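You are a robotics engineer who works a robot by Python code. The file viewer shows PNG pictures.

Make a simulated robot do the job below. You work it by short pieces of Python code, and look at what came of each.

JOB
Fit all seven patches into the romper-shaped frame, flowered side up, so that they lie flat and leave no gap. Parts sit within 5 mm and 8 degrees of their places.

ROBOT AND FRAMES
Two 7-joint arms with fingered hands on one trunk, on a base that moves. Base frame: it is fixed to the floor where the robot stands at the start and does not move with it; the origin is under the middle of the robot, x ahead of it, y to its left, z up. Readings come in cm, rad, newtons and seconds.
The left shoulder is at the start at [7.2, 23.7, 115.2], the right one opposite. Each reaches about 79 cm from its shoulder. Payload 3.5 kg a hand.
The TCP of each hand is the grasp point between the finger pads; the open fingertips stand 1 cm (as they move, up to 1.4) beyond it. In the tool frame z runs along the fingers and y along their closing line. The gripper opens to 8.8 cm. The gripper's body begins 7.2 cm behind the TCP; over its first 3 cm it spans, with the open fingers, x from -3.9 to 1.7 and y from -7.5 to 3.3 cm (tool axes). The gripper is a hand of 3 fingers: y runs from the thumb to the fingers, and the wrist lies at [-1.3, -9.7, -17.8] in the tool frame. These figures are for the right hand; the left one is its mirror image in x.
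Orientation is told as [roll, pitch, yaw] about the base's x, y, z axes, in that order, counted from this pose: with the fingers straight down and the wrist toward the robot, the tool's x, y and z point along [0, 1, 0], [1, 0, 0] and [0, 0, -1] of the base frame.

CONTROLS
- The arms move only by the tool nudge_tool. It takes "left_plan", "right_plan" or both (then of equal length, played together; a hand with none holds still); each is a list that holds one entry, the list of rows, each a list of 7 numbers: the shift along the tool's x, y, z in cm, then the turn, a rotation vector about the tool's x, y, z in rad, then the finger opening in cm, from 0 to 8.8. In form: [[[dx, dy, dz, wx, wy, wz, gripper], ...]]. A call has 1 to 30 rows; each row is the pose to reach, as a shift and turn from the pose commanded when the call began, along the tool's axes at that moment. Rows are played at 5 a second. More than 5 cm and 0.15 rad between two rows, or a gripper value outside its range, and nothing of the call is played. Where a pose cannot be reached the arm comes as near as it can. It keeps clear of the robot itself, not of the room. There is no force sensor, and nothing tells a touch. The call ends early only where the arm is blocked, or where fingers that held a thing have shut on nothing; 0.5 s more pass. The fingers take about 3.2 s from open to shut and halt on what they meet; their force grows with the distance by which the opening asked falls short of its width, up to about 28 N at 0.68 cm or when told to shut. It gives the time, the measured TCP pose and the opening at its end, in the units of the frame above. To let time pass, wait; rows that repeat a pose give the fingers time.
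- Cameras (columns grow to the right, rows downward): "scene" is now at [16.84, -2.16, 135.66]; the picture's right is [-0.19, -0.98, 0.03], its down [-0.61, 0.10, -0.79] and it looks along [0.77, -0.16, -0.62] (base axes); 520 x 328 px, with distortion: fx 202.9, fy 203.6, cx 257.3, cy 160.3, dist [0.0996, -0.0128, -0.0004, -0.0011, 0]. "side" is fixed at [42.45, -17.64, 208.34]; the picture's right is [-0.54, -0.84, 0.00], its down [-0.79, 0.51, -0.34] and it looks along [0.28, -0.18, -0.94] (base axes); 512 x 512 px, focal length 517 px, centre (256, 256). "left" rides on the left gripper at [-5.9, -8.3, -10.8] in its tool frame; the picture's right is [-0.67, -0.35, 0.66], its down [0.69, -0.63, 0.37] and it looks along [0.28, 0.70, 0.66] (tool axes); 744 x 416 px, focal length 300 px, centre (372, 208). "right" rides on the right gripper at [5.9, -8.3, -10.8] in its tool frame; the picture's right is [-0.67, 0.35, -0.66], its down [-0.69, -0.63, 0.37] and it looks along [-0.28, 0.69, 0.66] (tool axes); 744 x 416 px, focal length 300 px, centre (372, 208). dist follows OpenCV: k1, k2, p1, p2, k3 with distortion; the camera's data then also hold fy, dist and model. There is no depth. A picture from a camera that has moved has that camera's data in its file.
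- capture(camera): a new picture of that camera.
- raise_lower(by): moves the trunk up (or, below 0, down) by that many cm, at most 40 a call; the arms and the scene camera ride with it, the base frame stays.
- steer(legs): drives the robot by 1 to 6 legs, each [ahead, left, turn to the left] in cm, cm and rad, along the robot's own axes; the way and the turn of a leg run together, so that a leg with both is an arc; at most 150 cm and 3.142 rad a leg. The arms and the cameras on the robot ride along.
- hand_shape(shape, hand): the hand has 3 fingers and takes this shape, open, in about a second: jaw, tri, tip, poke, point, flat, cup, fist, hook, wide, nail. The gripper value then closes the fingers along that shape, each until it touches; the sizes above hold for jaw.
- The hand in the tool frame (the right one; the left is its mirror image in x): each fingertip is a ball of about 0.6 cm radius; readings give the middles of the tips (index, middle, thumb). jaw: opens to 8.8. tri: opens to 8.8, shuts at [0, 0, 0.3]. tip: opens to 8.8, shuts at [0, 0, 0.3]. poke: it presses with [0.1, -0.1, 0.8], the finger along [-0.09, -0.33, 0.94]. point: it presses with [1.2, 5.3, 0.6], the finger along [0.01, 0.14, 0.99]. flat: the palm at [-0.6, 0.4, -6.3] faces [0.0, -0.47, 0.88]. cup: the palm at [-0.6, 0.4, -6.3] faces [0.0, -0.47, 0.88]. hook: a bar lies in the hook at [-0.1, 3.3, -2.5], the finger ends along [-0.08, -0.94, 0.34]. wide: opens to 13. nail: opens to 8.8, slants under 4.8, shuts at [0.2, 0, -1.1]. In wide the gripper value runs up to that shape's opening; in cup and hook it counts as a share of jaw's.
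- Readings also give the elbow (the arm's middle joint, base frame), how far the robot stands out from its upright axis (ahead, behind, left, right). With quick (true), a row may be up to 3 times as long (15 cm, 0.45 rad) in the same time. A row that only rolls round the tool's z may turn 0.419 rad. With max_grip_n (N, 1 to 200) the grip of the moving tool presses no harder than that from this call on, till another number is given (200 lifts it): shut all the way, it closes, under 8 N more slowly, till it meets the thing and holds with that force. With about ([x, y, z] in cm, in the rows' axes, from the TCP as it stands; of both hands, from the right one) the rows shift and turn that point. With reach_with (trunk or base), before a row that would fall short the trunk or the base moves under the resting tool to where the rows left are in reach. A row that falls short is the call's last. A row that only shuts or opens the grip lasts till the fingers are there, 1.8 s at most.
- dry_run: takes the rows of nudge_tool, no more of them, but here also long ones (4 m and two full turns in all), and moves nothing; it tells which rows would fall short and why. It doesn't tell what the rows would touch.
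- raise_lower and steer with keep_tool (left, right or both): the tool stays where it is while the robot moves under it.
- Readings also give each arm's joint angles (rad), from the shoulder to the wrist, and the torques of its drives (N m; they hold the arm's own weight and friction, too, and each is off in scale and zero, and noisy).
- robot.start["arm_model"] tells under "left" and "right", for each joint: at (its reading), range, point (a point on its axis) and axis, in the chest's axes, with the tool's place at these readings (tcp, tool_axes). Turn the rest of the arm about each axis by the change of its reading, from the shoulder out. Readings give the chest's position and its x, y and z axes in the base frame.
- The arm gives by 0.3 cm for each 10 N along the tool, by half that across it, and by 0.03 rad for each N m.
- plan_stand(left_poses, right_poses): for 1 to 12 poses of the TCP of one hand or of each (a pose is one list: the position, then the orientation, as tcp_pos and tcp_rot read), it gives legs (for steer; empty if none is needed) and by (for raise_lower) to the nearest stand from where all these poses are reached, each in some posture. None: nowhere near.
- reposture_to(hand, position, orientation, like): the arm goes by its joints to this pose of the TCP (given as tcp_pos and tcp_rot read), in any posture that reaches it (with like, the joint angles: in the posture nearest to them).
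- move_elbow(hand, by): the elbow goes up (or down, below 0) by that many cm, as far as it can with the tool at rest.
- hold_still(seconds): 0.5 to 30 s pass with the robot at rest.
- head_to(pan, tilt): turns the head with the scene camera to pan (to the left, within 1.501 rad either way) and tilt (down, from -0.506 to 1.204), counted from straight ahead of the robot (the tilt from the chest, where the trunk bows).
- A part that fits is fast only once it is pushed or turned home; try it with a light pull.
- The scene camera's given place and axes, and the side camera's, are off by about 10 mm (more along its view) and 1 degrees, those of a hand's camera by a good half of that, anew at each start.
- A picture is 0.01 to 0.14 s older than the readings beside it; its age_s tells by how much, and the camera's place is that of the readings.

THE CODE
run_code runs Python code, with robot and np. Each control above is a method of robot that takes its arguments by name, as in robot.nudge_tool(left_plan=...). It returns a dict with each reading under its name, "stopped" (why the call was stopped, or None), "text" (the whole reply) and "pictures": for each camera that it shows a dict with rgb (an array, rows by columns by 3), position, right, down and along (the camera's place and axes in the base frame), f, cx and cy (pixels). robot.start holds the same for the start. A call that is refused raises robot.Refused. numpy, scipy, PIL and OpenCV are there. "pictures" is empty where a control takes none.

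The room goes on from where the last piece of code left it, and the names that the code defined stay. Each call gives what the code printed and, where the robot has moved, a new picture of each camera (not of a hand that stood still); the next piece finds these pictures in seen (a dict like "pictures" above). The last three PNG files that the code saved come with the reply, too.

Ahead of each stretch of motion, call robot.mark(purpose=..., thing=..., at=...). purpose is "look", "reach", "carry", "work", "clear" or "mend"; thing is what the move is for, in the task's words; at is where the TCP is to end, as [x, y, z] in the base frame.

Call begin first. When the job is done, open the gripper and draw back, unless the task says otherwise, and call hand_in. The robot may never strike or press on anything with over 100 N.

Request:
begin()

```text
The code runs in /workdir/runs/start0.
clock: 0.0
left_tcp_pos: [56.77, 11.35, 108.28]
left_tcp_rot: [0.001, 0.0, 0.0]
left_width: 8.76
left_shape: jaw
left_fingertips: [[-0.52, 4.84, 0.17], [0.87, 4.96, 0.36], [-0.02, -4.93, 0.09]]
left_joint angles: [1.216, 0.347, -0.223, 1.731, 1.618, -2.8, 1.833]
left_joint torques: [15.45, 2.02, 2.63, 0.94, -0.15, -0.12, 0.12]
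left_elbow: [35.18, 26.59, 103.95]
right_tcp_pos: [26.67, -52.71, 107.96]
right_tcp_rot: [-0.002, -0.001, 0.001]
right_width: 8.74
right_shape: jaw
right_fingertips: [[0.61, 4.94, 0.23], [-0.93, 4.97, 0.27], [-0.03, -4.96, 0.05]]
right_joint angles: [-0.611, 1.147, 1.328, 2.096, 2.225, -1.876, 0.623]
right_joint torques: [-0.36, 9.4, 4.01, 0.0, 0.04, 0.13, 0.02]
right_elbow: [-6.24, -51.52, 109.18]
trunk travel left (down, up): [-22.4, 23.1]
robot x, y, heading: [0.15, 0.13, -0.004]
stands out: [63.2, 26.3, 32.9, 59.9]
chest position: [1.51, -0.19, 114.62]
chest axes: [[0.9897, 0.0002, -0.1432], [0.0, 1.0, 0.0015], [0.1432, -0.0015, 0.9897]]
head pan, tilt: [-0.19, 0.522]
at 0 s; pictures: scene, right, left, side
```

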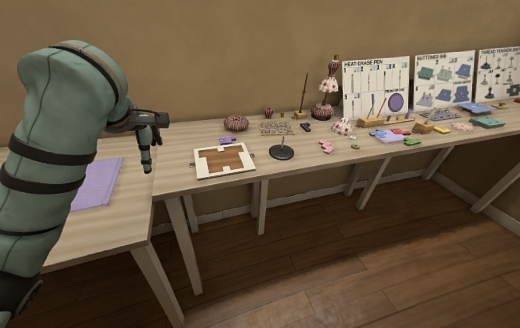

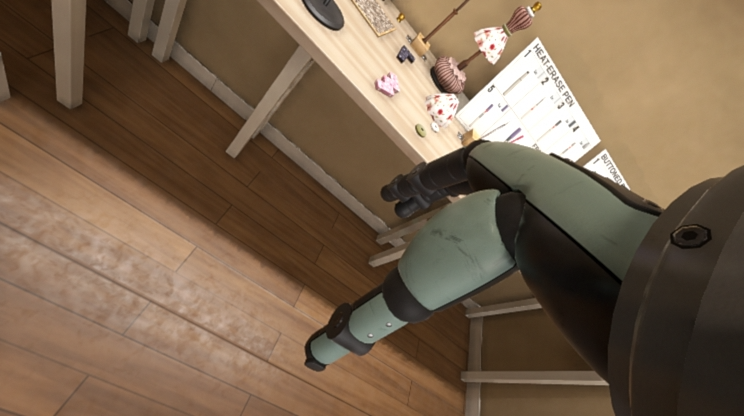

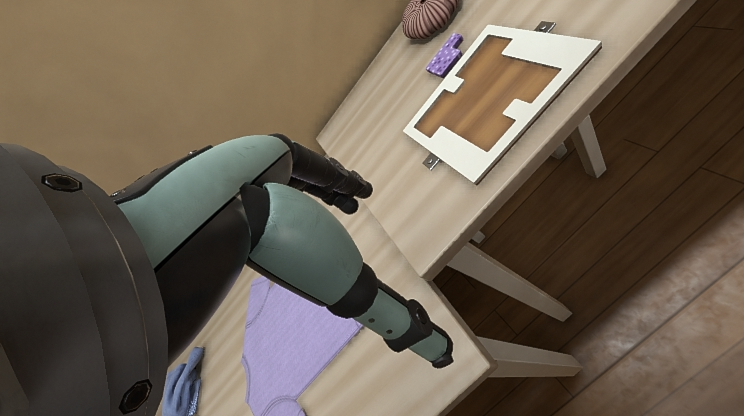

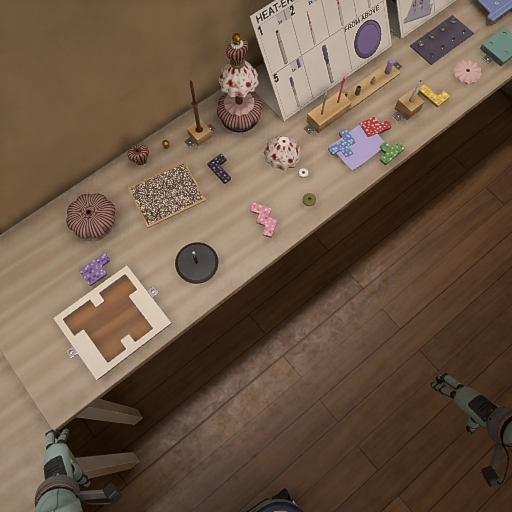

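```python
import cv2, json
from PIL import Image
print(robot.start.keys())
for k,v in robot.start.items():
    if k not in('pictures','text'): print(k,v)
P=robot.start['pictures']
for k,p in P.items():
    print(k,{a:(b if a!='rgb' else b.shape) for a,b in p.items()})
def crop(p,x0,y0,x1,y1,s,name):
    im=p['rgb'] if isinstance(p,dict) else p
    c=cv2.resize(im[y0:y1,x0:x1],None,fx=s,fy=s,interpolation=cv2.INTER_CUBIC)
    Image.fromarray(c).save(name)
crop(P['side'],40,230,200,390,6,'a.png')
crop(P['side'],190,60,470,260,4,'b.png')
crop(P['scene'],160,60,520,200,3,'c.png')
```

```text
dict_keys(['stopped', 'text', 'clock', 'left_tcp_pos', 'left_tcp_rot', 'left_width', 'left_shape', 'left_fingertips', 'left_joint angles', 'left_joint torques', 'left_elbow', 'right_tcp_pos', 'right_tcp_rot', 'right_width', 'right_shape', 'right_fingertips', 'right_joint angles', 'right_joint torques', 'right_elbow', 'trunk travel left (down, up)', 'robot x, y, heading', 'stands out', 'chest position', 'chest axes', 'head pan, tilt', 'pictures', 'arm_model'])
stopped None
clock 0.0
left_tcp_pos [56.77, 11.35, 108.28]
left_tcp_rot [0.001, 0.0, 0.0]
left_width 8.76
left_shape jaw
left_fingertips [[-0.52, 4.84, 0.17], [0.87, 4.96, 0.36], [-0.02, -4.93, 0.09]]
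left_joint angles [1.216, 0.347, -0.223, 1.731, 1.618, -2.8, 1.833]
left_joint torques [15.45, 2.02, 2.63, 0.94, -0.15, -0.12, 0.12]
left_elbow [35.18, 26.59, 103.95]
right_tcp_pos [26.67, -52.71, 107.96]
right_tcp_rot [-0.002, -0.001, 0.001]
right_width 8.74
right_shape jaw
right_fingertips [[0.61, 4.94, 0.23], [-0.93, 4.97, 0.27], [-0.03, -4.96, 0.05]]
right_joint angles [-0.611, 1.147, 1.328, 2.096, 2.225, -1.876, 0.623]
right_joint torques [-0.36, 9.4, 4.01, 0.0, 0.04, 0.13, 0.02]
right_elbow [-6.24, -51.52, 109.18]
trunk travel left (down, up) [-22.4, 23.1]
robot x, y, heading [0.15, 0.13, -0.004]
stands out [63.2, 26.3, 32.9, 59.9]
chest position [1.51, -0.19, 114.62]
chest axes [[0.9897, 0.0002, -0.1432], [0.0, 1.0, 0.0015], [0.1432, -0.0015, 0.9897]]
head pan, tilt [-0.19, 0.522]
arm_model {'left': {'at': [1.21632, 0.34784, -0.2227, 1.73102, 1.61844, -2.79968, 1.83207], 'range': [[-1.15192, 2.96706], [-0.40143, 2.56563], [-2.56563, 2.56563], [0.03491, 2.51327], [-2.86234, 2.86234], [-2.86234, 2.86234], [-3.00197, 3.00197]], 'point': [[3.74, 17.47, 0.07], [5.61, 23.83, 1.3], [14.08, 25.16, -1.54], [34.84, 26.89, -5.86], [39.43, 22.55, 1.35], [43.18, 12.9, 17.81], [47.1, 12.89, 13.95]], 'axis': [[0.0004, -0.9558, -0.2941], [0.3452, -0.2759, 0.8971], [-0.9374, -0.1475, 0.3153], [-0.032, -0.8654, -0.5001], [-0.1927, 0.4963, -0.8465], [-0.9433, 0.224, -0.2448], [-0.712, 0.0019, 0.7022]], 'slides': [False, False, False, False, False, False, False], 'tcp': [55.36, 11.59, 1.63], 'tool_axes': [[0.0008, 1.0, -0.0018], [0.9893, -0.0006, 0.146], [0.146, -0.0019, -0.9893]]}, 'right': {'at': [-0.61087, 1.14755, 1.32872, 2.09614, 2.22495, -1.8771, 0.62396], 'range': [[-1.15192, 2.96706], [-0.40143, 2.56563], [-2.56563, 2.56563], [0.03491, 2.51327], [-2.86234, 2.86234], [-2.86234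, 2.86234], [-3.00197, 3.00197]], 'point': [[3.74, -17.13, 0.12], [2.59, -23.76, 0.47], [-0.83, -31.68, -2.2], [-7.06, -51.54, -6.62], [-0.53, -54.18, -0.1], [13.46, -53.67, 13.38], [17.37, -53.68, 9.51]], 'axis': [[-0.0008, -0.9549, 0.2969], [-0.8203, 0.1705, 0.546], [-0.3792, -0.8767, -0.2959], [-0.6937, 0.0577, 0.7179], [0.7199, 0.0265, 0.6935], [0.7112, -0.703, 0.0098], [0.711, -0.0021, -0.7032]], 'slides': [False, False, False, False, False, False, False], 'tcp': [25.62, -52.45, -2.82], 'tool_axes': [[0.0003, 1.0, -0.0026], [0.9895, 0.0001, 0.1446], [0.1446, -0.0027, -0.9895]]}}
scene {'position': array([ 16.84,  -2.16, 135.66]), 'right': array([-0.1868, -0.9821,  0.0256]), 'down': array([-0.6087,  0.0953, -0.7877]), 'along': array([ 0.7711, -0.1627, -0.6156]), 'f': 202.9, 'cx': 257.3, 'cy': 160.3, 'fy': 203.6, 'dist': array([ 0.0996, -0.0128, -0.0004, -0.0011,  0.    ]), 'model': 'radial', 'age_s': 0.037, 'rgb': (328, 520, 3)}
right {'position': array([ 18.31, -47.04, 118.75]), 'right': array([ 0.3491, -0.67  ,  0.6553]), 'down': array([-0.6289, -0.6859, -0.3663]), 'along': array([ 0.6948, -0.2842, -0.6607]), 'f': 299.6, 'cx': 372.0, 'cy': 208.0, 'age_s': 0.039, 'rgb': (416, 744, 3)}
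left {'position': array([ 48.44,   5.35, 119.08]), 'right': array([-0.3491, -0.6695, -0.6557]), 'down': array([-0.6293,  0.686 , -0.3654]), 'along': array([ 0.6943,  0.2851, -0.6608]), 'f': 299.6, 'cx': 372.0, 'cy': 208.0, 'age_s': 0.035, 'rgb': (416, 744, 3)}
side {'position': array([ 42.45, -17.64, 208.34]), 'right': array([-0.5447, -0.8387,  0.    ]), 'down': array([-0.7898,  0.5129, -0.3364]), 'along': array([ 0.2821, -0.1832, -0.9417]), 'f': 517.0, 'cx': 256.0, 'cy': 256.0, 'age_s': 0.042, 'rgb': (512, 512, 3)}
at 0 s; pictures: a.png, b.png, c.png
```

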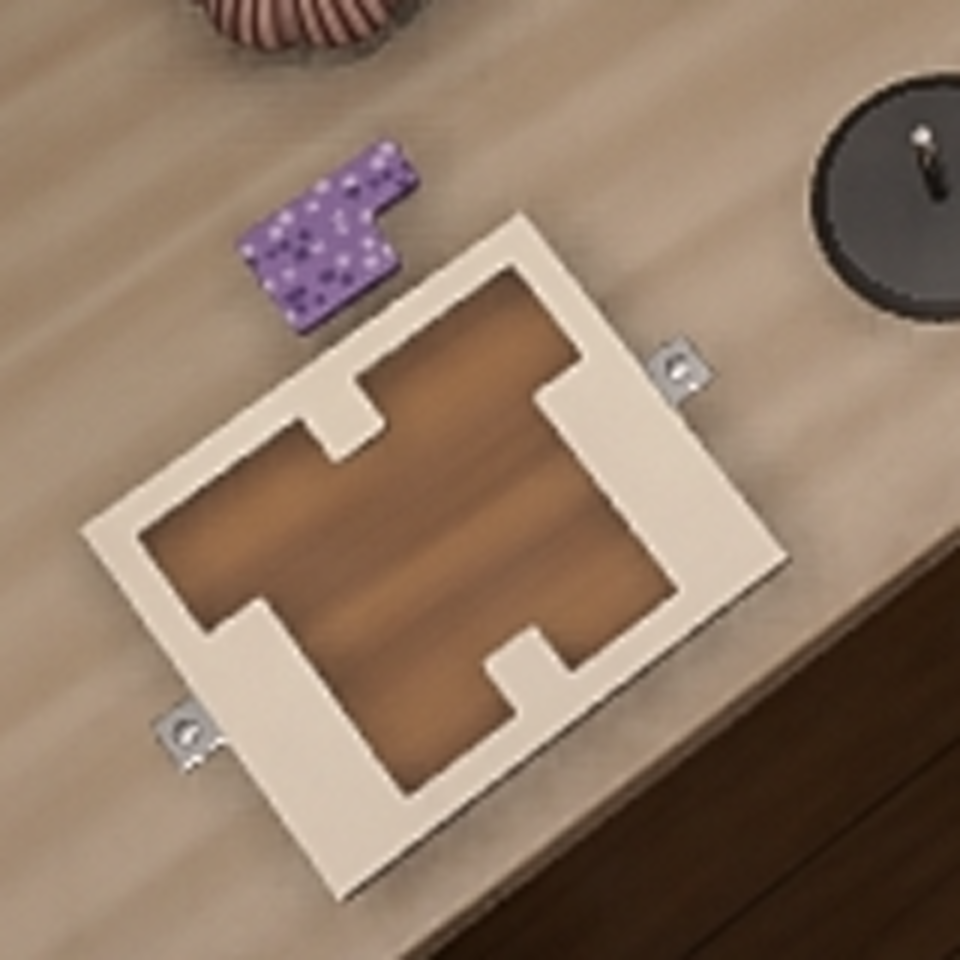

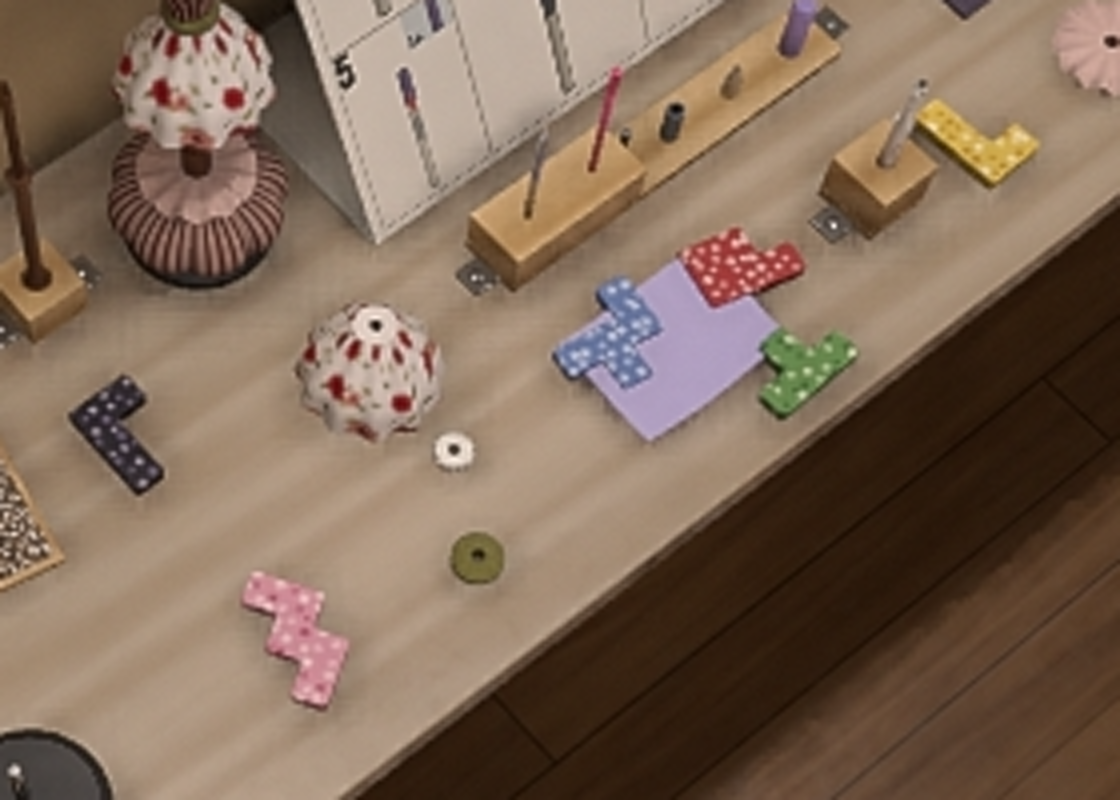

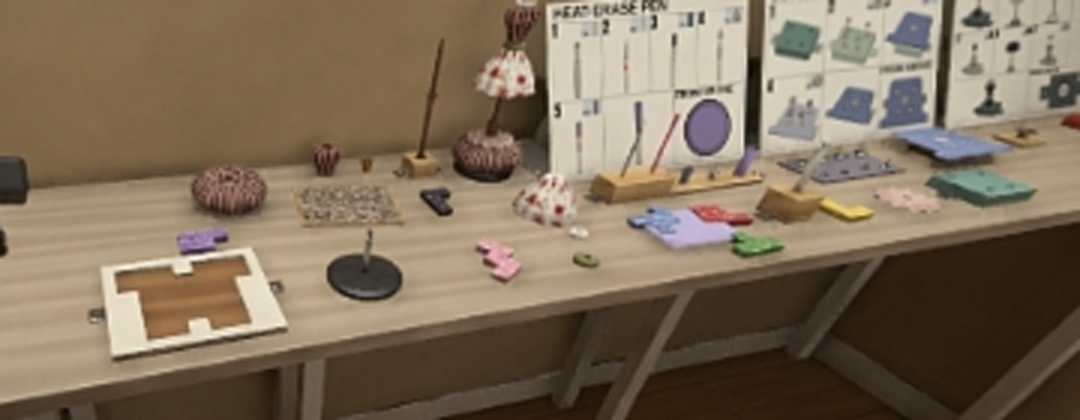

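```python
def cam_R(p): return np.array([p['right'],p['down'],p['along']],float)
def ray(p,u,v):
    if 'dist' in p:
        K=np.array([[p['f'],0,p['cx']],[0,p['fy'],p['cy']],[0,0,1]])
        x,y=cv2.undistortPoints(np.array([[[u,v]]],float),K,np.array(p['dist']))[0,0]
    else: x,y=(u-p['cx'])/p['f'],(v-p['cy'])/p['f']
    d=cam_R(p).T@np.array([x,y,1.]); return np.array(p['position'],float),d/np.linalg.norm(d)
def proj(p,X):
    X=np.atleast_2d(np.array(X,float)); c=(X-p['position'])@cam_R(p).T
    x=c[:,0]/c[:,2]; y=c[:,1]/c[:,2]
    if 'dist' in p:
        k1,k2,p1,p2,k3=p['dist']; r2=x*x+y*y; g=1+k1*r2+k2*r2**2+k3*r2**3
        x,y=x*g+2*p1*x*y+p2*(r2+2*x*x),y*g+p1*(r2+2*y*y)+2*p2*x*y
    return np.stack([x*p['f']+p['cx'],y*p.get('fy',p['f'])+p['cy']],1)
def onz(p,u,v,z):
    o,d=ray(p,u,v); return o+d*(z-o[2])/d[2]
def tri(obs):
    A=np.zeros((3,3));b=np.zeros(3);L=[]
    for p,u,v in obs:
        o,d=ray(p,u,v);M=np.eye(3)-np.outer(d,d);A+=M;b+=M@o;L.append((o,M))
    X=np.linalg.solve(A,b);return X,[np.linalg.norm(M@(X-o)) for o,M in L]
crop(P['left'],390,0,630,200,5,'a.png')
crop(P['scene'],180,125,270,190,12,'b.png')
np.set_printoptions(precision=3,suppress=True,linewidth=150)
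```

```text
at 0 s; pictures: a.png, b.png
```

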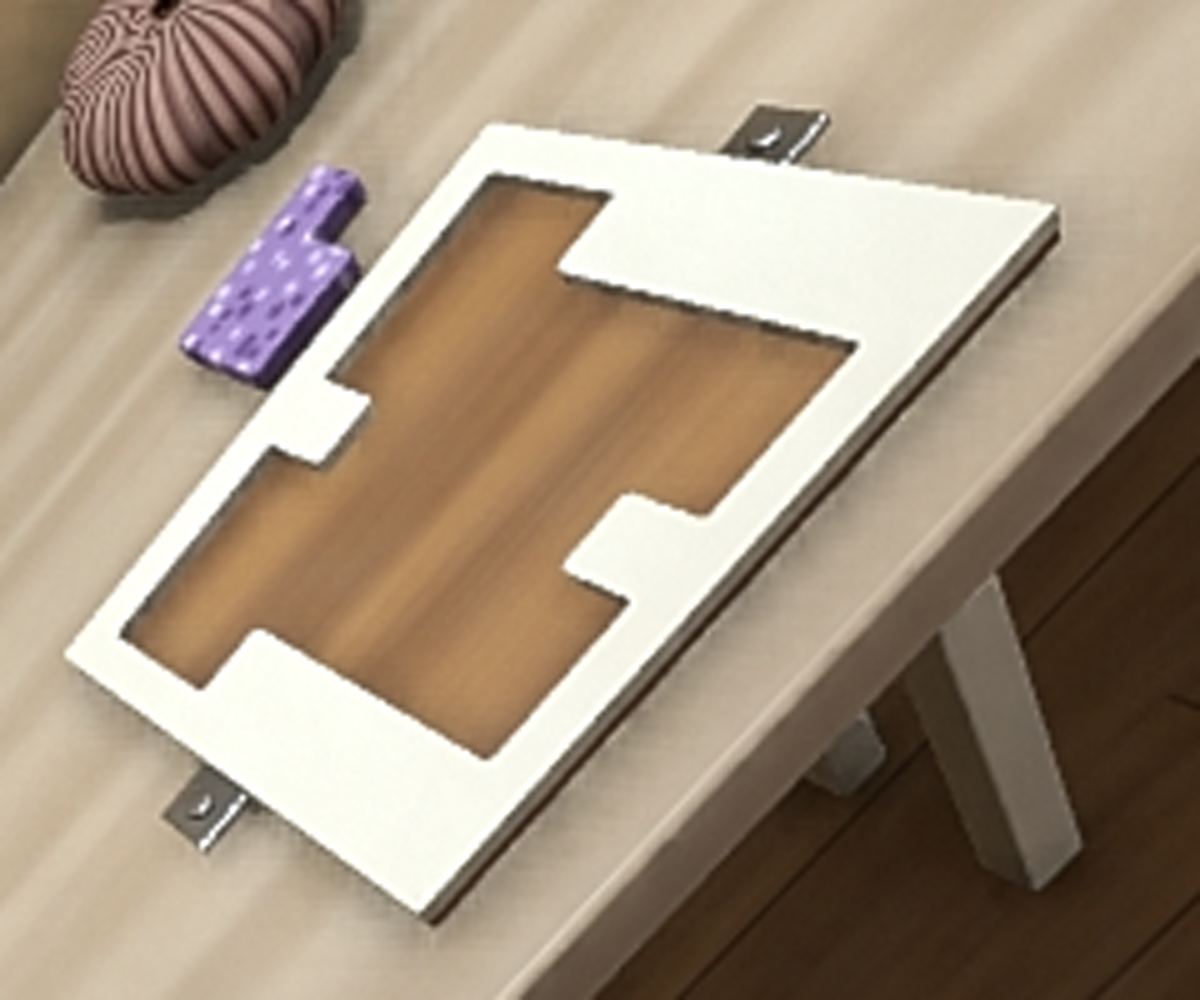

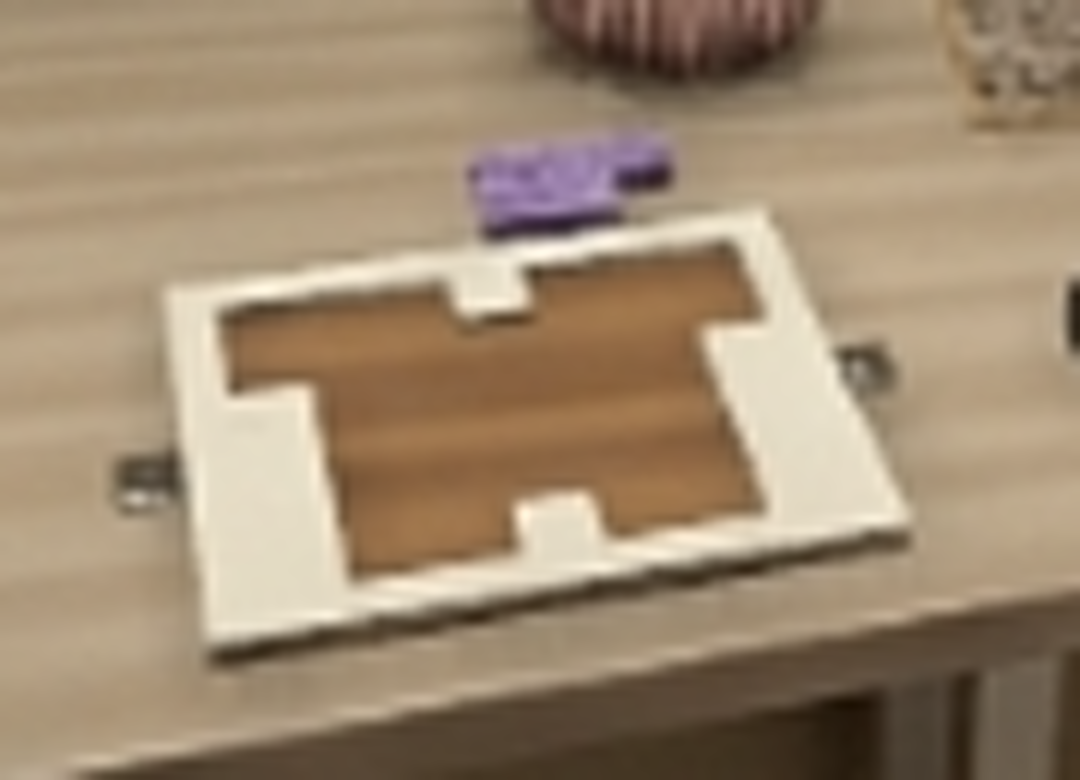

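```python
S=lambda x,y:(P['side'],40+x/6,230+y/6)
Lf=lambda x,y:(P['left'],390+x/5,y/5)
C=lambda x,y:(P['scene'],180+x/12,125+y/12)
cs={'TL':[S(80,530),Lf(65,655),C(163,288)],'TR':[S(521,211),Lf(488,124),C(765,205)],'BR':[S(790,555),Lf(1058,206),C(910,522)],'BL':[S(340,901),Lf(422,914),C(206,645)]}
for k,o in cs.items():
    print(k,tri(o),tri(o[:2])[0],tri([o[0],o[2]])[0],tri(o[1:])[0])
```

```text
TL (array([92.591,  8.585, 84.872]), [np.float64(0.2397190418421712), np.float64(1.1058447823398039), np.float64(1.285466023999099)]) [92.559  7.914 85.106] [93.077  9.278 84.24 ] [79.527  7.307 94.229]
TR (array([ 94.594, -12.921,  85.286]), [np.float64(0.3352965337690966), np.float64(0.8845486017496126), np.float64(1.0160552316768692)]) [ 94.517 -13.389  85.658] [ 95.52  -12.548  84.187] [ 88.365 -11.248  89.426]
BR (array([ 75.647, -15.031,  85.377]), [np.float64(0.4470947958846821), np.float64(0.9071722050080945), np.float64(1.0973731989533746)]) [ 75.572 -15.458  86.03 ] [ 76.661 -14.742  83.726] [ 72.829 -13.762  88.005]
BL (array([73.612,  6.423, 84.856]), [np.float64(0.2849196962874707), np.float64(1.1306513257773083), np.float64(1.2614009866343951)]) [73.544  5.752 85.321] [74.136  7.157 83.992] [70.436  6.185 88.196]
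at 0 s; pictures: none, as the robot has not moved
```

```python
def rect(p,z,x0,x1,y0,y1,s,name=None,grid=5,im=None):
    # up = +x, left = +y
    W=int((y1-y0)*s);H=int((x1-x0)*s)
    uu,vv=np.meshgrid(np.arange(W)+.5,np.arange(H)+.5)
    X=np.stack([x1-vv/s,y1-uu/s,np.full(uu.shape,z)],-1).reshape(-1,3)
    q=proj(p,X)-.5
    q[((X-p['position'])@np.array(p['along']))<0.5]=-100
    q=q.reshape(H,W,2).astype(np.float32)
    o=cv2.remap(p['rgb'] if im is None else im,q[...,0],q[...,1],cv2.INTER_CUBIC)
    if grid:
        o2=o.copy()
        for x in np.arange(np.ceil(x0/grid)*grid,x1,grid):
            v=int((x1-x)*s);cv2.line(o2,(0,v),(W,v),(0,255,255),1)
        for y in np.arange(np.ceil(y0/grid)*grid,y1,grid):
            u=int((y1-y)*s);cv2.line(o2,(u,0),(u,H),(0,255,255),1)
        o=cv2.addWeighted(o,.75,o2,.25,0)
        for x in np.arange(np.ceil(x0/grid)*grid,x1,grid): cv2.putText(o,'%g'%x,(0,int((x1-x)*s)-2),0,.4,(255,255,0),1)
        for y in np.arange(np.ceil(y0/grid)*grid,y1,grid): cv2.putText(o,'%g'%y,(int((y1-y)*s)+2,10),0,.4,(255,255,0),1)
    if name: Image.fromarray(o).save(name)
    return o
def avgcap(cam,n=6):
    ps=[robot.capture(camera=cam)['pictures'][cam] for i in range(n)]
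    p=dict(ps[-1]);p['rgb']=np.clip(np.mean([q['rgb'].astype(float) for q in ps],0)+.5,0,255).astype(np.uint8);return p
r=robot.capture(camera='side');print(r['text']);print(np.abs(r['pictures']['side']['rgb'].astype(int)-P['side']['rgb']).mean())
rect(P['side'],85.2,55,130,-105,25,10,'a.png')
rect(P['side'],85.2,70,105,-95,-25,20,'b.png')
```

```text
taken
0.798590342203776
at 0 s; pictures: a.png, b.png
```

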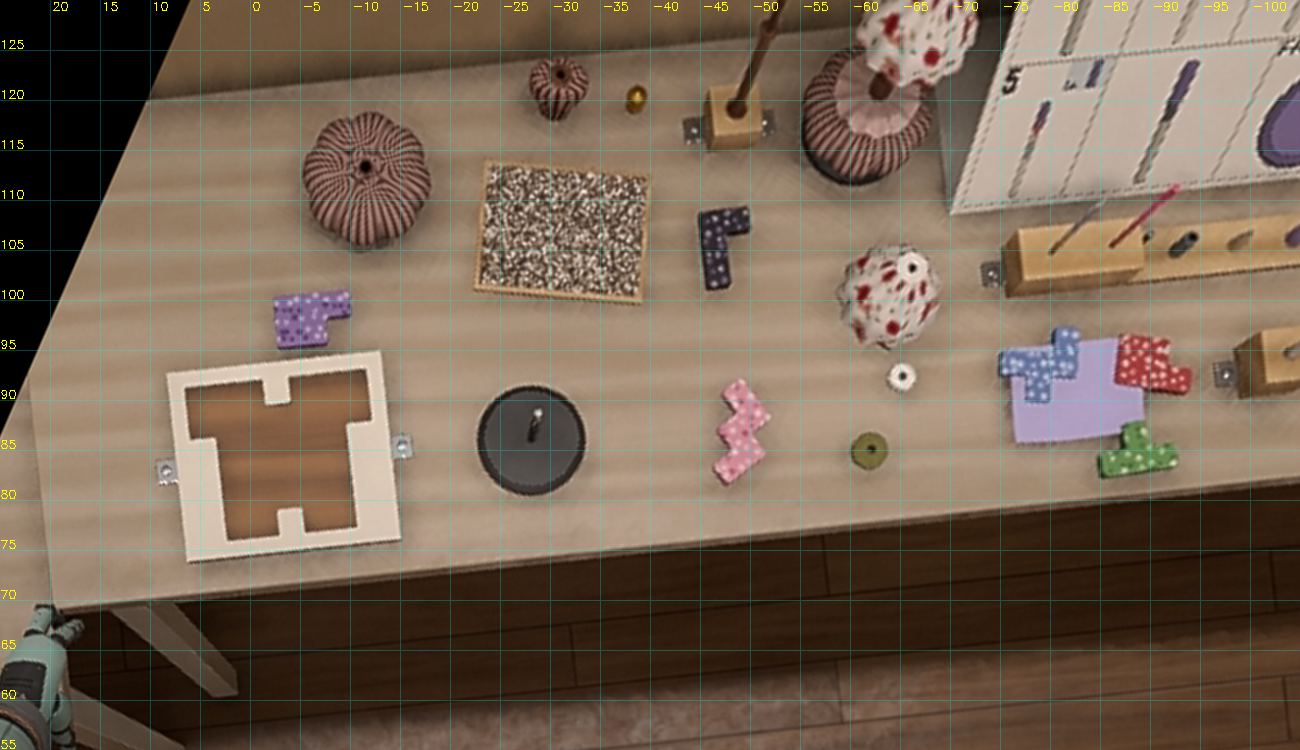

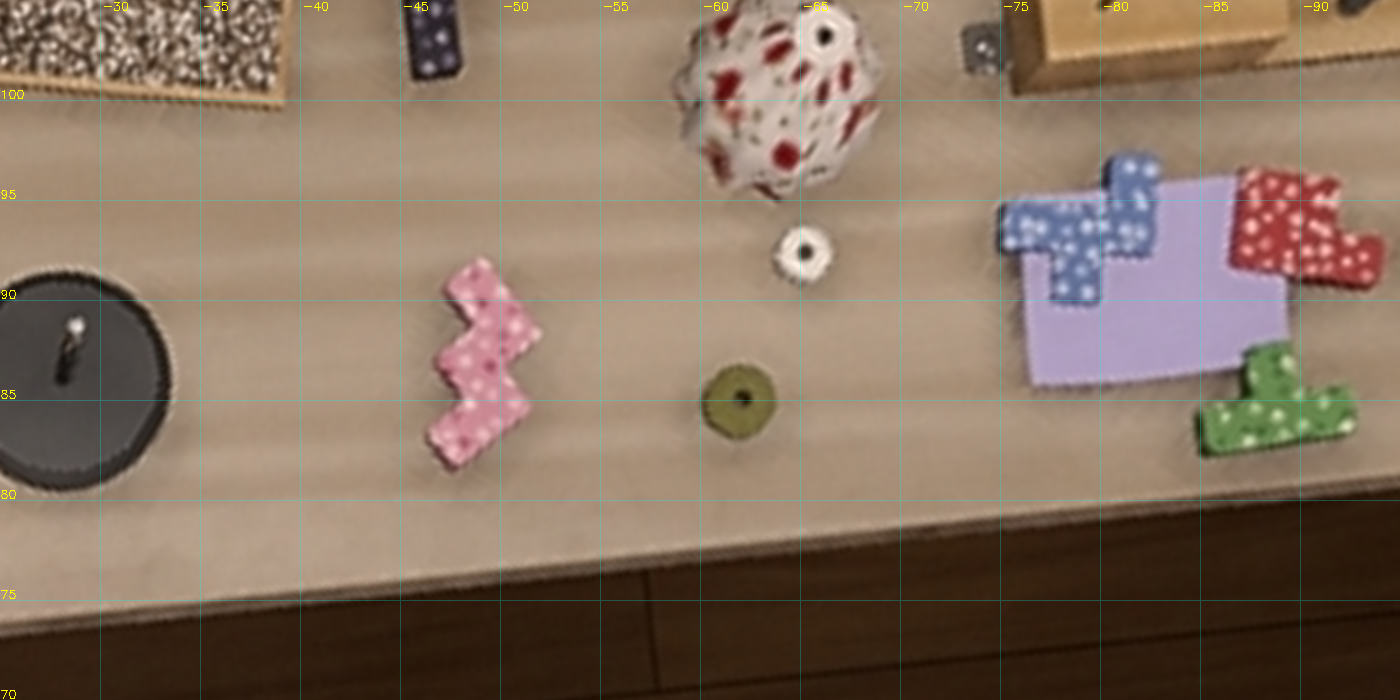

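```python
side0=avgcap('side',8)
rect(side0,85.2,75,115,-135,-70,20,'a.png')
rect(P['scene'],84.3,0,130,-60,90,7,'b.png',grid=10)
rect(P['left'],84.3,0,130,-60,90,7,'c.png',grid=10)
```

```text
at 0 s; pictures: a.png, b.png, c.png
```

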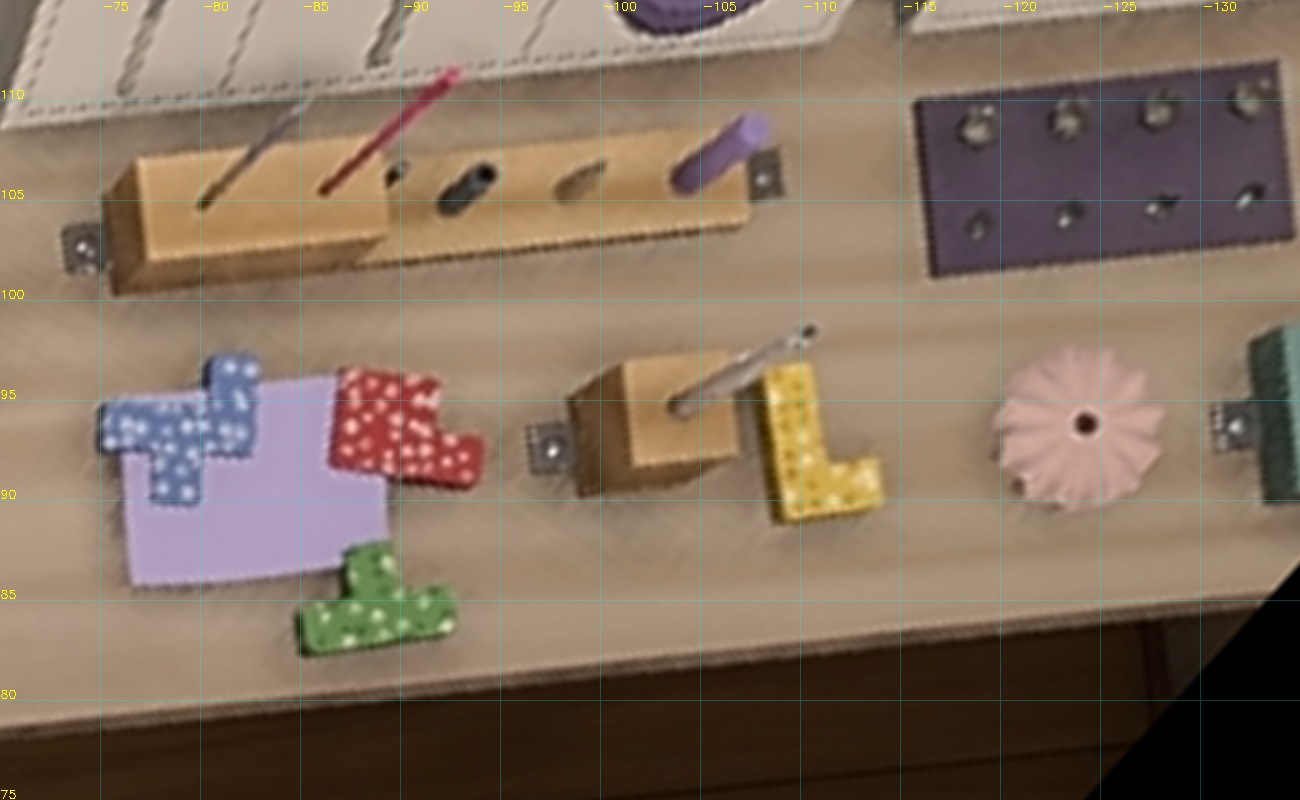

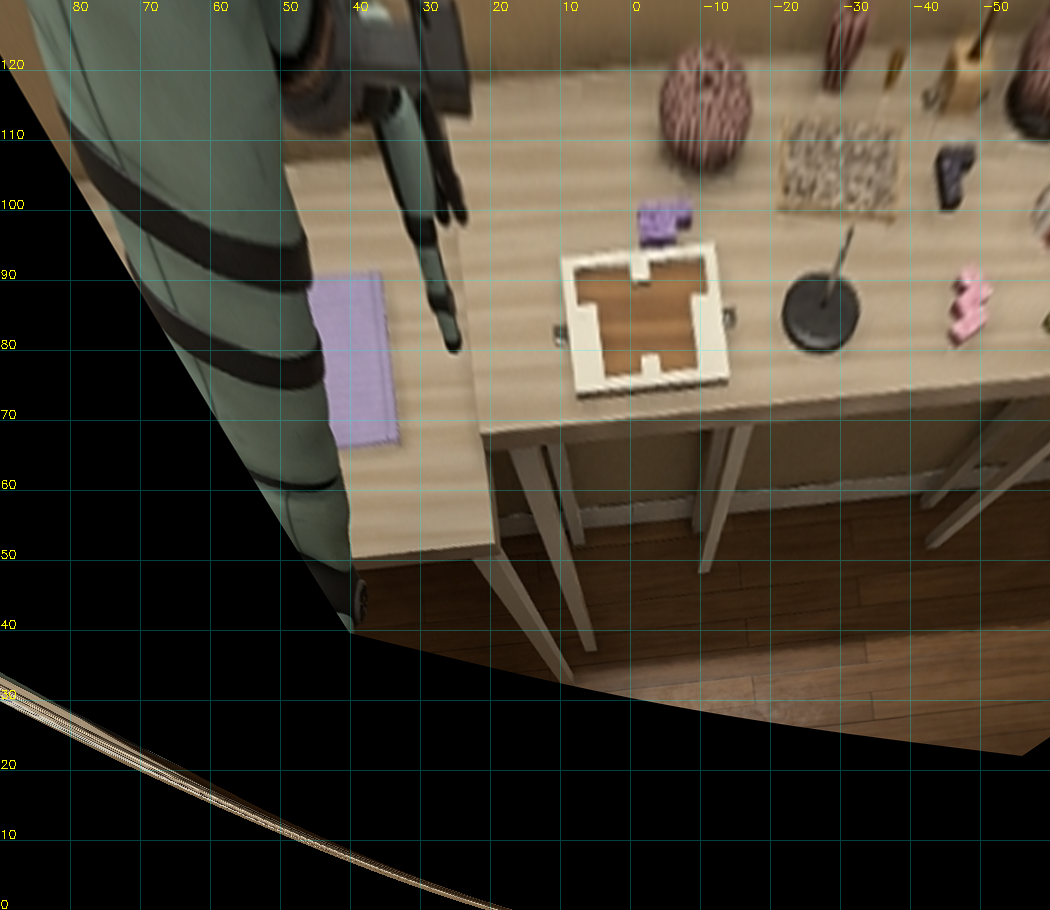

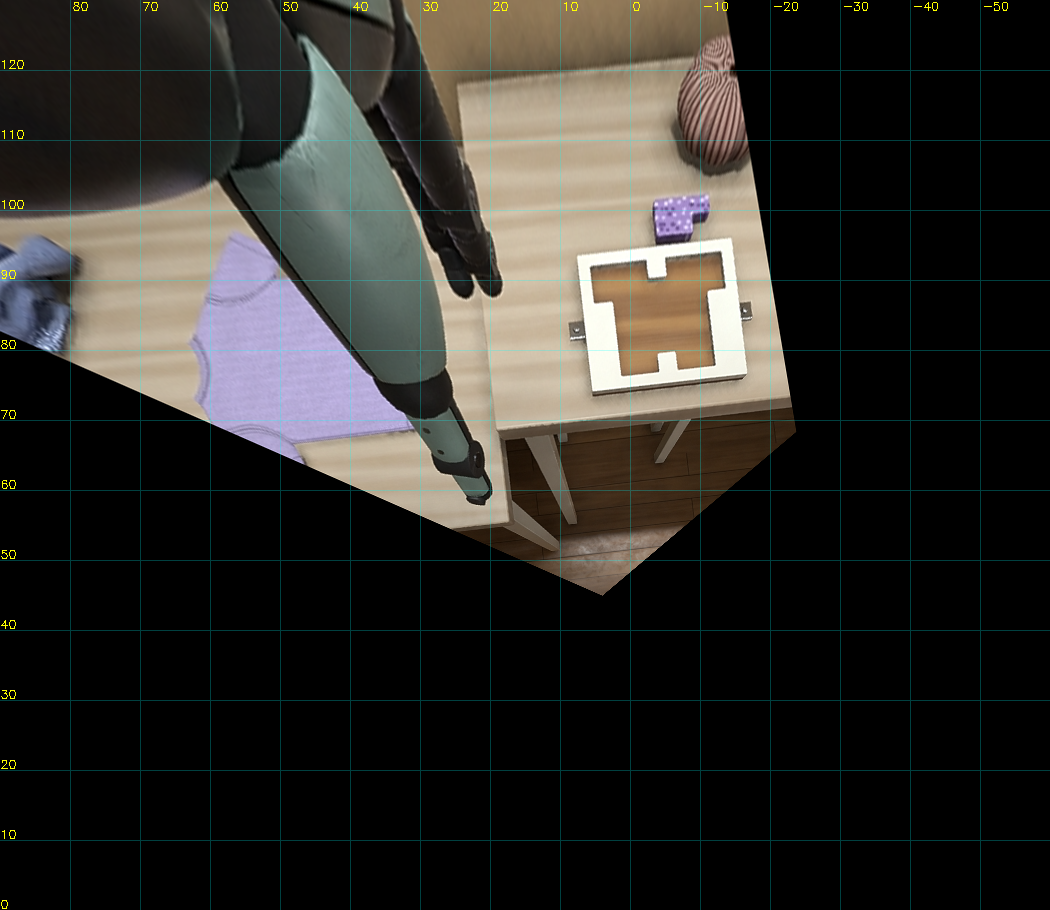

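```python
shapes={'purple':["XXX","XX."],'red':["XX.","XXX"],'navy':["XX","X.","X."],'blue':["..X","XXX",".X."],'green':[".X.","XXX"],'yellow':["X.","X.","XX"],'wpink':["XX.",".XX","..X"]}
board=["XXX.XXX","XXXXXXX",".XXXXX.",".XXXXX.",".XXXXX.",".XX.XX."]
cells=lambda s:[(r,c) for r,l in enumerate(s) for c,ch in enumerate(l) if ch=='X']
def rots(cs):
    out=[]
    for k in range(4):
        m=min(cs);out.append((k,[(r-m[0],c-m[1]) for r,c in cs]))
        cs=[(-c,r) for r,c in cs] # ccw 90
    return out
B=set(cells(board));sols=[]
def solve(free,left,cur):
    if not free: sols.append(dict(cur));return
    m=min(free)
    for n in left:
        for k,cs in rots(cells(shapes[n])):
            pl=[(r+m[0],c+m[1]) for r,c in cs]
            if all(q in free for q in pl):
                cur[n]=(k,pl);solve(free-set(pl),[x for x in left if x!=n],cur);del cur[n]
solve(B,list(shapes),{})
for s in sols:
    g=[['.']*7 for _ in range(6)]
    for n,(k,pl) in s.items():
        for r_,c in pl:g[r_][c]=n[0].upper()
    print('\n'.join(' '.join(l) for l in g));print({n:k*90 for n,(k,pl) in s.items()});print()
```

```text
P P P . N N N
P P Y Y Y B N
. G Y B B B .
. G G W B R .
. G W W R R .
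. W W . R R .
{'purple': 0, 'navy': 270, 'yellow': 270, 'blue': 0, 'green': 270, 'wpink': 270, 'red': 90}
at 0 s; pictures: none, as the robot has not moved
```

```python
from scipy.spatial.transform import Rotation as Rot, Slerp
from scipy.optimize import least_squares
SOL=sols[0]
R0=np.array([[0,1,0],[1,0,0],[0,0,-1.]]).T
def Rrpy(r): return Rot.from_euler('xyz',r).as_matrix()@R0
def rpy(R): return Rot.from_matrix(R@R0.T).as_euler('xyz')
def Rz(a): return Rot.from_euler('z',a).as_matrix()
def tcp(st,h): return np.array(st[h+'_tcp_pos'],float),Rrpy(st[h+'_tcp_rot'])
st=robot.start
ims=[]
for h in('left','right'):
    p=avgcap(h,6);P[h]=p
    t,R=tcp(st,h)
    print(h,R.T@(p['position']-t),(cam_R(p)@R).round(4),p['position'])
    tips=np.array(st[h+'_fingertips'])@R.T+t
    q=proj(p,tips);print(q)
    row=[]
    for c in (q[:2].mean(0),q[2]):
        x0,y0=int(c[0])-50,int(c[1])-45
        im=cv2.resize(p['rgb'][y0:y0+90,x0:x0+100],None,fx=6,fy=6,interpolation=cv2.INTER_CUBIC)
        im=(255*(im/255.)**.6).astype(np.uint8)
        for qq,T in zip(q,tips):
            cv2.circle(im,(int((qq[0]-x0)*6),int((qq[1]-y0)*6)),int(6*0.6*p['f']/((T-p['position'])@p['along'])),(255,0,0),1)
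        row.append(im)
    ims.append(np.hstack(row))
Image.fromarray(np.vstack(ims)).save('a.png')
r=robot.capture(camera='left');print(r.keys())
for uv in[(197,293),(262,233),(361,208),(473,210),(199,229),(254,217),(348,195),(426,178)]: print(onz(P['scene'],*uv,0))
```

```text
left [ -5.989  -8.33  -10.806] [[-0.67  -0.349  0.655]
 [ 0.686 -0.629  0.366]
 [ 0.284  0.694  0.661]] [ 48.44   5.35 119.08]
[[354.092 199.326]
 [340.971 214.896]
 [423.876 366.076]]
right [  5.657  -8.344 -10.81 ] [[-0.672  0.349 -0.654]
 [-0.684 -0.63   0.367]
 [-0.284  0.694  0.662]] [ 18.31 -47.04 118.75]
[[385.534 193.629]
 [401.73  211.066]
 [315.64  362.443]]
dict_keys(['stopped', 'text', 'taken', 'pictures'])
[70.889 19.24   0.   ]
[100.694 -25.203   0.   ]
[ 110.32 -111.34    0.  ]
[  96.477 -197.215    0.   ]
[112.331  20.201   0.   ]
[115.406 -21.778   0.   ]
[ 125.117 -108.568    0.   ]
[ 134.654 -192.963    0.   ]
at 0 s; pictures: a.png
```

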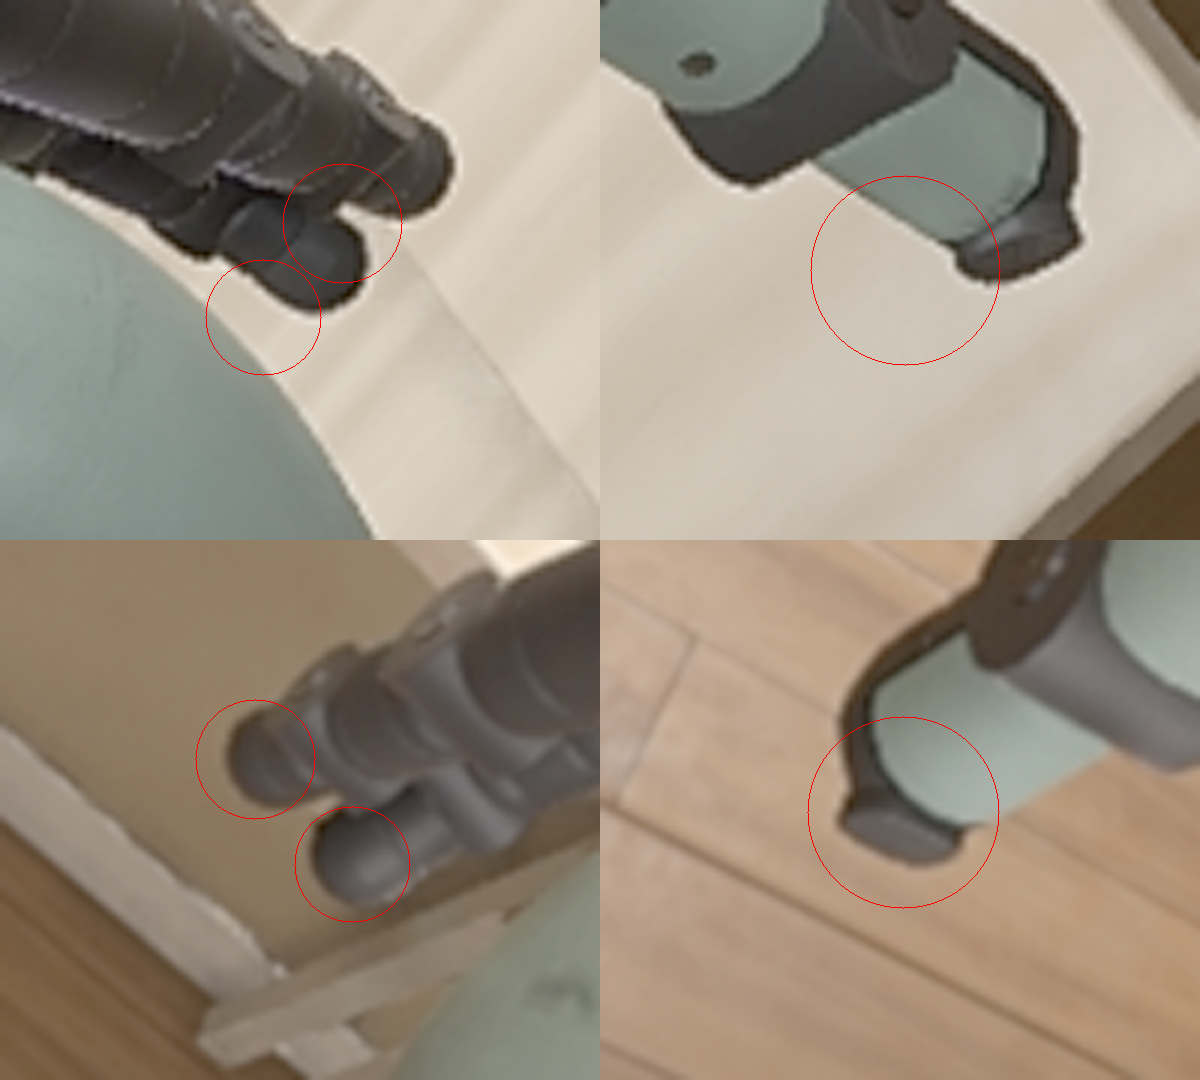

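```python
AM=robot.start['arm_model']
def fk(h,q,full=False):
    m=AM[h];R=np.eye(3);t=np.zeros(3);pts=[]
    for i in range(7):
        a=np.array(m['axis'][i]);a=a/np.linalg.norm(a);p=np.array(m['point'][i])
        pts.append(R@p+t)
        Ri=Rot.from_rotvec(a*(q[i]-m['at'][i])).as_matrix()
        t=R@(p-Ri@p)+t;R=R@Ri
    T=R@np.array(m['tcp'])+t;RR=R@np.array(m['tool_axes']).T
    return (T,RR,pts) if full else (T,RR)
def chest(st): return np.array(st['chest position']),np.array(st['chest axes']).T
c0,Rc0=chest(robot.start)
def ik(h,T,R,base,q0=None,dz=0,n=6):
    c=Rz(base[2])@c0+np.array([base[0],base[1],dz]);Rc=Rz(base[2])@Rc0
    Tl=Rc.T@(np.array(T)-c);Rl=Rc.T@R
    rg=np.array(AM[h]['range']);best=None;rs=np.random.RandomState(0)
    for i in range(n):
        qq=np.array(q0 if q0 is not None else AM[h]['at']) if i==0 else rg[:,0]+(rg[:,1]-rg[:,0])*rs.uniform(.15,.85,7)
        def f(q):
            t,r=fk(h,q);return np.r_[t-Tl,20*Rot.from_matrix(r@Rl.T).as_rotvec(),0.02*(q-qq)]
        s=least_squares(f,np.clip(qq,rg[:,0]+.011,rg[:,1]-.011),bounds=(rg[:,0]+.01,rg[:,1]-.01),max_nfev=60)
        e=np.linalg.norm(s.fun[:6])
        if best is None or e<best[0]: best=(e,s.x,Rc@fk(h,s.x,True)[2][3]+c)
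        if e<.05:break
    return best
TH=0.1
def Ry_(deg): return Rz(TH+np.radians(deg))@R0
for h in('left','right'):
    pts=fk(h,AM[h]['at'],True)[2];print(h,np.linalg.norm(pts[3]-pts[1]),np.linalg.norm(pts[5]-pts[3]))
for base in[(38,-18,.1),(40,-25,.1),(40,-32,.1)]:
    print(base)
    for h,T,y in[('left',(96.5,-5,85.2),-90),('left',(87.5,3.5,85.6),-90),('left',(91.5,-8,85.6),-90),('left',(83,-6,85.6),-90),('left',(82,.5,85.6),-90),('left',(82,.5,95.6),-90),('right',(88,-3,85.6),0),('right',(80,-8,85.6),90),('right',(78,0,85.6),90),('right',(78,0,95.6),90)]:
        e,q,el=ik(h,T,Ry_(y),base,n=2);print(h,T,y,round(e,2),q,el)
```

```text
left 30.249332224034305 28.732291937817976
right 30.250933869882427 28.733383023932284
(38, -18, 0.1)
left (96.5, -5, 85.2) -90 0.0 [ 1.093  0.156 -0.029  0.897  1.514 -1.975 -0.596] [68.495  7.962 99.201]
left (87.5, 3.5, 85.6) -90 0.0 [ 0.798  0.038  0.343  1.475  1.896 -2.852 -0.057] [62.196  7.317 91.774]
left (91.5, -8, 85.6) -90 0.0 [ 0.916  0.067 -0.027  1.263  1.535 -2.16  -0.341] [64.919  6.487 94.399]
left (83, -6, 85.6) -90 0.0 [ 0.658 -0.109  0.12   1.717  1.77  -2.738  0.048] [58.352  2.875 89.154]
left (82, 0.5, 85.6) -90 0.0 [ 0.616  0.072  0.148  1.756  2.038 -2.821  0.132] [57.719  8.529 88.604]
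left (82, 0.5, 95.6) -90 0.0 [ 0.791  0.325  0.018  1.839  2.397 -2.801  0.495] [62.191 14.861 93.382]
right (88, -3, 85.6) 0 0.0 [ 0.778 -0.391 -0.368  1.378  0.132 -1.862  1.214] [ 60.301 -24.777  92.772]
right (80, -8, 85.6) 90 0.0 [ 1.157  0.515 -1.072  1.684  1.659 -1.225  0.012] [ 74.508 -45.163 102.054]
right (78, 0, 85.6) 90 0.0 [ 1.306  0.314 -1.199  1.512  1.608 -1.117  0.094] [ 75.556 -37.861 103.974]
right (78, 0, 95.6) 90 0.0 [ 1.479  0.377 -1.109  1.6    1.788 -1.262  0.235] [ 77.323 -37.887 109.873]
(40, -25, 0.1)
left (96.5, -5, 85.2) -90 0.0 [ 0.992  0.203  0.133  1.041  1.589 -2.219 -0.539] [68.717  3.503 97.03 ]
left (87.5, 3.5, 85.6) -90 0.0 [ 0.72   0.256  0.299  1.489  2.137 -2.852 -0.041] [62.389  6.988 91.525]
left (91.5, -8, 85.6) -90 0.0 [ 0.838  0.049  0.201  1.39   1.663 -2.507 -0.251] [65.195  0.043 92.664]
left (83, -6, 85.6) -90 0.0 [ 0.587  0.09   0.141  1.798  2.096 -2.852  0.178] [58.951  2.142 88.212]
left (82, 0.5, 85.6) -90 0.0 [ 0.548  0.262  0.196  1.783  2.264 -2.852  0.143] [57.779  7.462 88.668]
left (82, 0.5, 95.6) -90 0.0 [ 0.708  0.492  0.108  1.863  2.603 -2.852  0.481] [61.499 13.069 93.762]
right (88, -3, 85.6) 0 0.0 [ 0.998 -0.391 -0.543  1.107  0.289 -1.852  1.507] [ 65.256 -29.805  96.574]
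right (80, -8, 85.6) 90 0.0 [ 1.201  0.3   -1.078  1.545  1.566 -1.252  0.099] [ 76.358 -45.562 101.249]
right (78, 0, 85.6) 90 0.0 [ 1.312  0.064 -1.128  1.289  1.529 -1.183  0.107] [ 75.311 -37.818 102.733]
right (78, 0, 95.6) 90 0.0 [ 1.449  0.094 -0.981  1.384  1.666 -1.405  0.272] [ 76.904 -37.366 107.145]
(40, -32, 0.1)
left (96.5, -5, 85.2) -90 0.0 [ 1.027  0.241  0.356  0.944  1.552 -2.381 -0.623] [69.274 -1.989 98.241]
left (87.5, 3.5, 85.6) -90 0.0 [ 0.737  0.406  0.347  1.342  2.207 -2.852 -0.162] [62.404  4.245 93.411]
left (91.5, -8, 85.6) -90 0.0 [ 0.88   0.054  0.452  1.342  1.813 -2.852 -0.17 ] [66.054 -6.345 93.528]
left (83, -6, 85.6) -90 0.0 [ 0.577  0.262  0.21   1.734  2.248 -2.852  0.115] [58.59   0.419 89.104]
left (82, 0.5, 85.6) -90 0.0 [ 0.546  0.413  0.269  1.668  2.37  -2.852  0.034] [57.308  4.921 90.248]
left (82, 0.5, 95.6) -90 0.0 [ 0.664  0.717  0.116  1.745  2.55  -2.609  0.13 ] [59.014 11.811 96.621]
right (88, -3, 85.6) 0 0.0 [ 1.695 -0.391 -1.433  0.472  1.286 -1.382  1.791] [ 68.026 -31.25  109.649]
right (80, -8, 85.6) 90 0.01 [ 1.511  0.159 -1.384  1.261  1.747 -0.914  0.012] [ 77.625 -45.451 108.301]
right (78, 0, 85.6) 90 0.0 [ 1.544 -0.162 -1.286  0.856  1.768 -0.972 -0.094] [ 72.964 -37.001 107.562]
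right (78, 0, 95.6) 90 0.0 [ 1.643 -0.102 -1.07   0.988  1.763 -1.23   0.098] [ 74.352 -37.555 111.175]
at 0 s; pictures: none, as the robot has not moved
```

```python
def ikall(h,T,R,base,dz=0,q0=None):
    c=Rz(base[2])@c0+np.array([base[0],base[1],dz]);Rc=Rz(base[2])@Rc0
    Tl=Rc.T@(np.array(T)-c);Rl=Rc.T@R
    rg=np.array(AM[h]['range']);out=[]
    for ez in (92,98,104,110,116):
        qq=np.array(q0 if q0 is not None else [1,.4,-.4,1.5,1.8,-1.8,0])
        def f(q):
            t,r,pts=fk(h,q,True);return np.r_[t-Tl,20*Rot.from_matrix(r@Rl.T).as_rotvec(),.3*((Rc@pts[3]+c)[2]-ez)]
        s=least_squares(f,qq,bounds=(rg[:,0]+.01,rg[:,1]-.01),max_nfev=40)
        if np.linalg.norm(s.fun)<.1: out.append(ez)
    return out
for base,dz in[((41,-17,.1),0),((41,-17,.1),7),((41,-22,.1),7)]:
    print(base,dz)
    for h,T,y in[('left',(96.5,-5,85.2),-90),('left',(87.5,3.5,85.6),-90),('left',(91.5,-8,85.6),-90),('left',(83,-6,85.6),-90),('left',(82,.5,85.6),-90),('right',(88,-3,85.6),0),('right',(80,-8,85.6),90),('right',(78,0,85.6),90)]:
        print(h,T,y,ikall(h,T,Ry_(y),base,dz))
def row(t0,Rr,T,R,g): return [float(x) for x in np.r_[Rr.T@(np.array(T)-t0),Rot.from_matrix(Rr.T@R).as_rotvec(),g]]
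t,R=tcp(st,'left')
T=np.array([50,10,87.])
r=robot.dry_run(left_plan=[[row(t,R,T,Rz(-1.57)@R0,7)]]);print(r)
r=robot.plan_stand(left_poses=[[96.5,-5,85.2,0,0,-1.47],[87.5,3.5,85.6,0,0,-1.47]]);print(r)
```

```text
(41, -17, 0.1) 0
left (96.5, -5, 85.2) -90 [98, 104, 110, 116]
left (87.5, 3.5, 85.6) -90 [92, 98, 104, 110, 116]
left (91.5, -8, 85.6) -90 [92, 98, 104, 110, 116]
left (83, -6, 85.6) -90 [92, 98, 104, 110, 116]
left (82, 0.5, 85.6) -90 [92, 98, 104, 110, 116]
right (88, -3, 85.6) 0 [92, 98, 104, 110, 116]
right (80, -8, 85.6) 90 [92, 98, 104, 110, 116]
right (78, 0, 85.6) 90 [92, 98, 104, 110, 116]
(41, -17, 0.1) 7
left (96.5, -5, 85.2) -90 [104, 110, 116]
left (87.5, 3.5, 85.6) -90 [98, 104, 110, 116]
left (91.5, -8, 85.6) -90 [98, 104, 110, 116]
left (83, -6, 85.6) -90 [98, 104, 110, 116]
left (82, 0.5, 85.6) -90 [98, 104, 110, 116]
right (88, -3, 85.6) 0 [98, 104, 110, 116]
right (80, -8, 85.6) 90 [98, 104, 110, 116]
right (78, 0, 85.6) 90 [98, 104, 110, 116]
(41, -22, 0.1) 7
left (96.5, -5, 85.2) -90 [104, 110, 116]
left (87.5, 3.5, 85.6) -90 [98, 104, 110, 116]
left (91.5, -8, 85.6) -90 [98, 104, 110, 116]
left (83, -6, 85.6) -90 [98, 104, 110, 116]
left (82, 0.5, 85.6) -90 [98, 104, 110, 116]
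right (88, -3, 85.6) 0 [104, 110, 116]
right (80, -8, 85.6) 90 [98, 104, 110, 116]
right (78, 0, 85.6) 90 [98, 104, 110, 116]
{'stopped': None, 'text': 'every row is in reach\nleft fingertips at the last pose, as now bent (base frame): [[49.4, 5.1, 86.8], [50.8, 5.0, 86.8], [49.9, 15.0, 86.9]]', 'every row is in reach': '', 'left fingertips at the last pose, as now bent (base frame)': [[49.4, 5.1, 86.8], [50.8, 5.0, 86.8], [49.9, 15.0, 86.9]], 'pictures': {}}
{'stopped': None, 'text': 'legs: [[45.0, -15.0, 0.0]]\nby: 0.0', 'legs': [[45.0, -15.0, 0.0]], 'by': 0.0, 'pictures': {}}
at 0 s; pictures: scene, side
```

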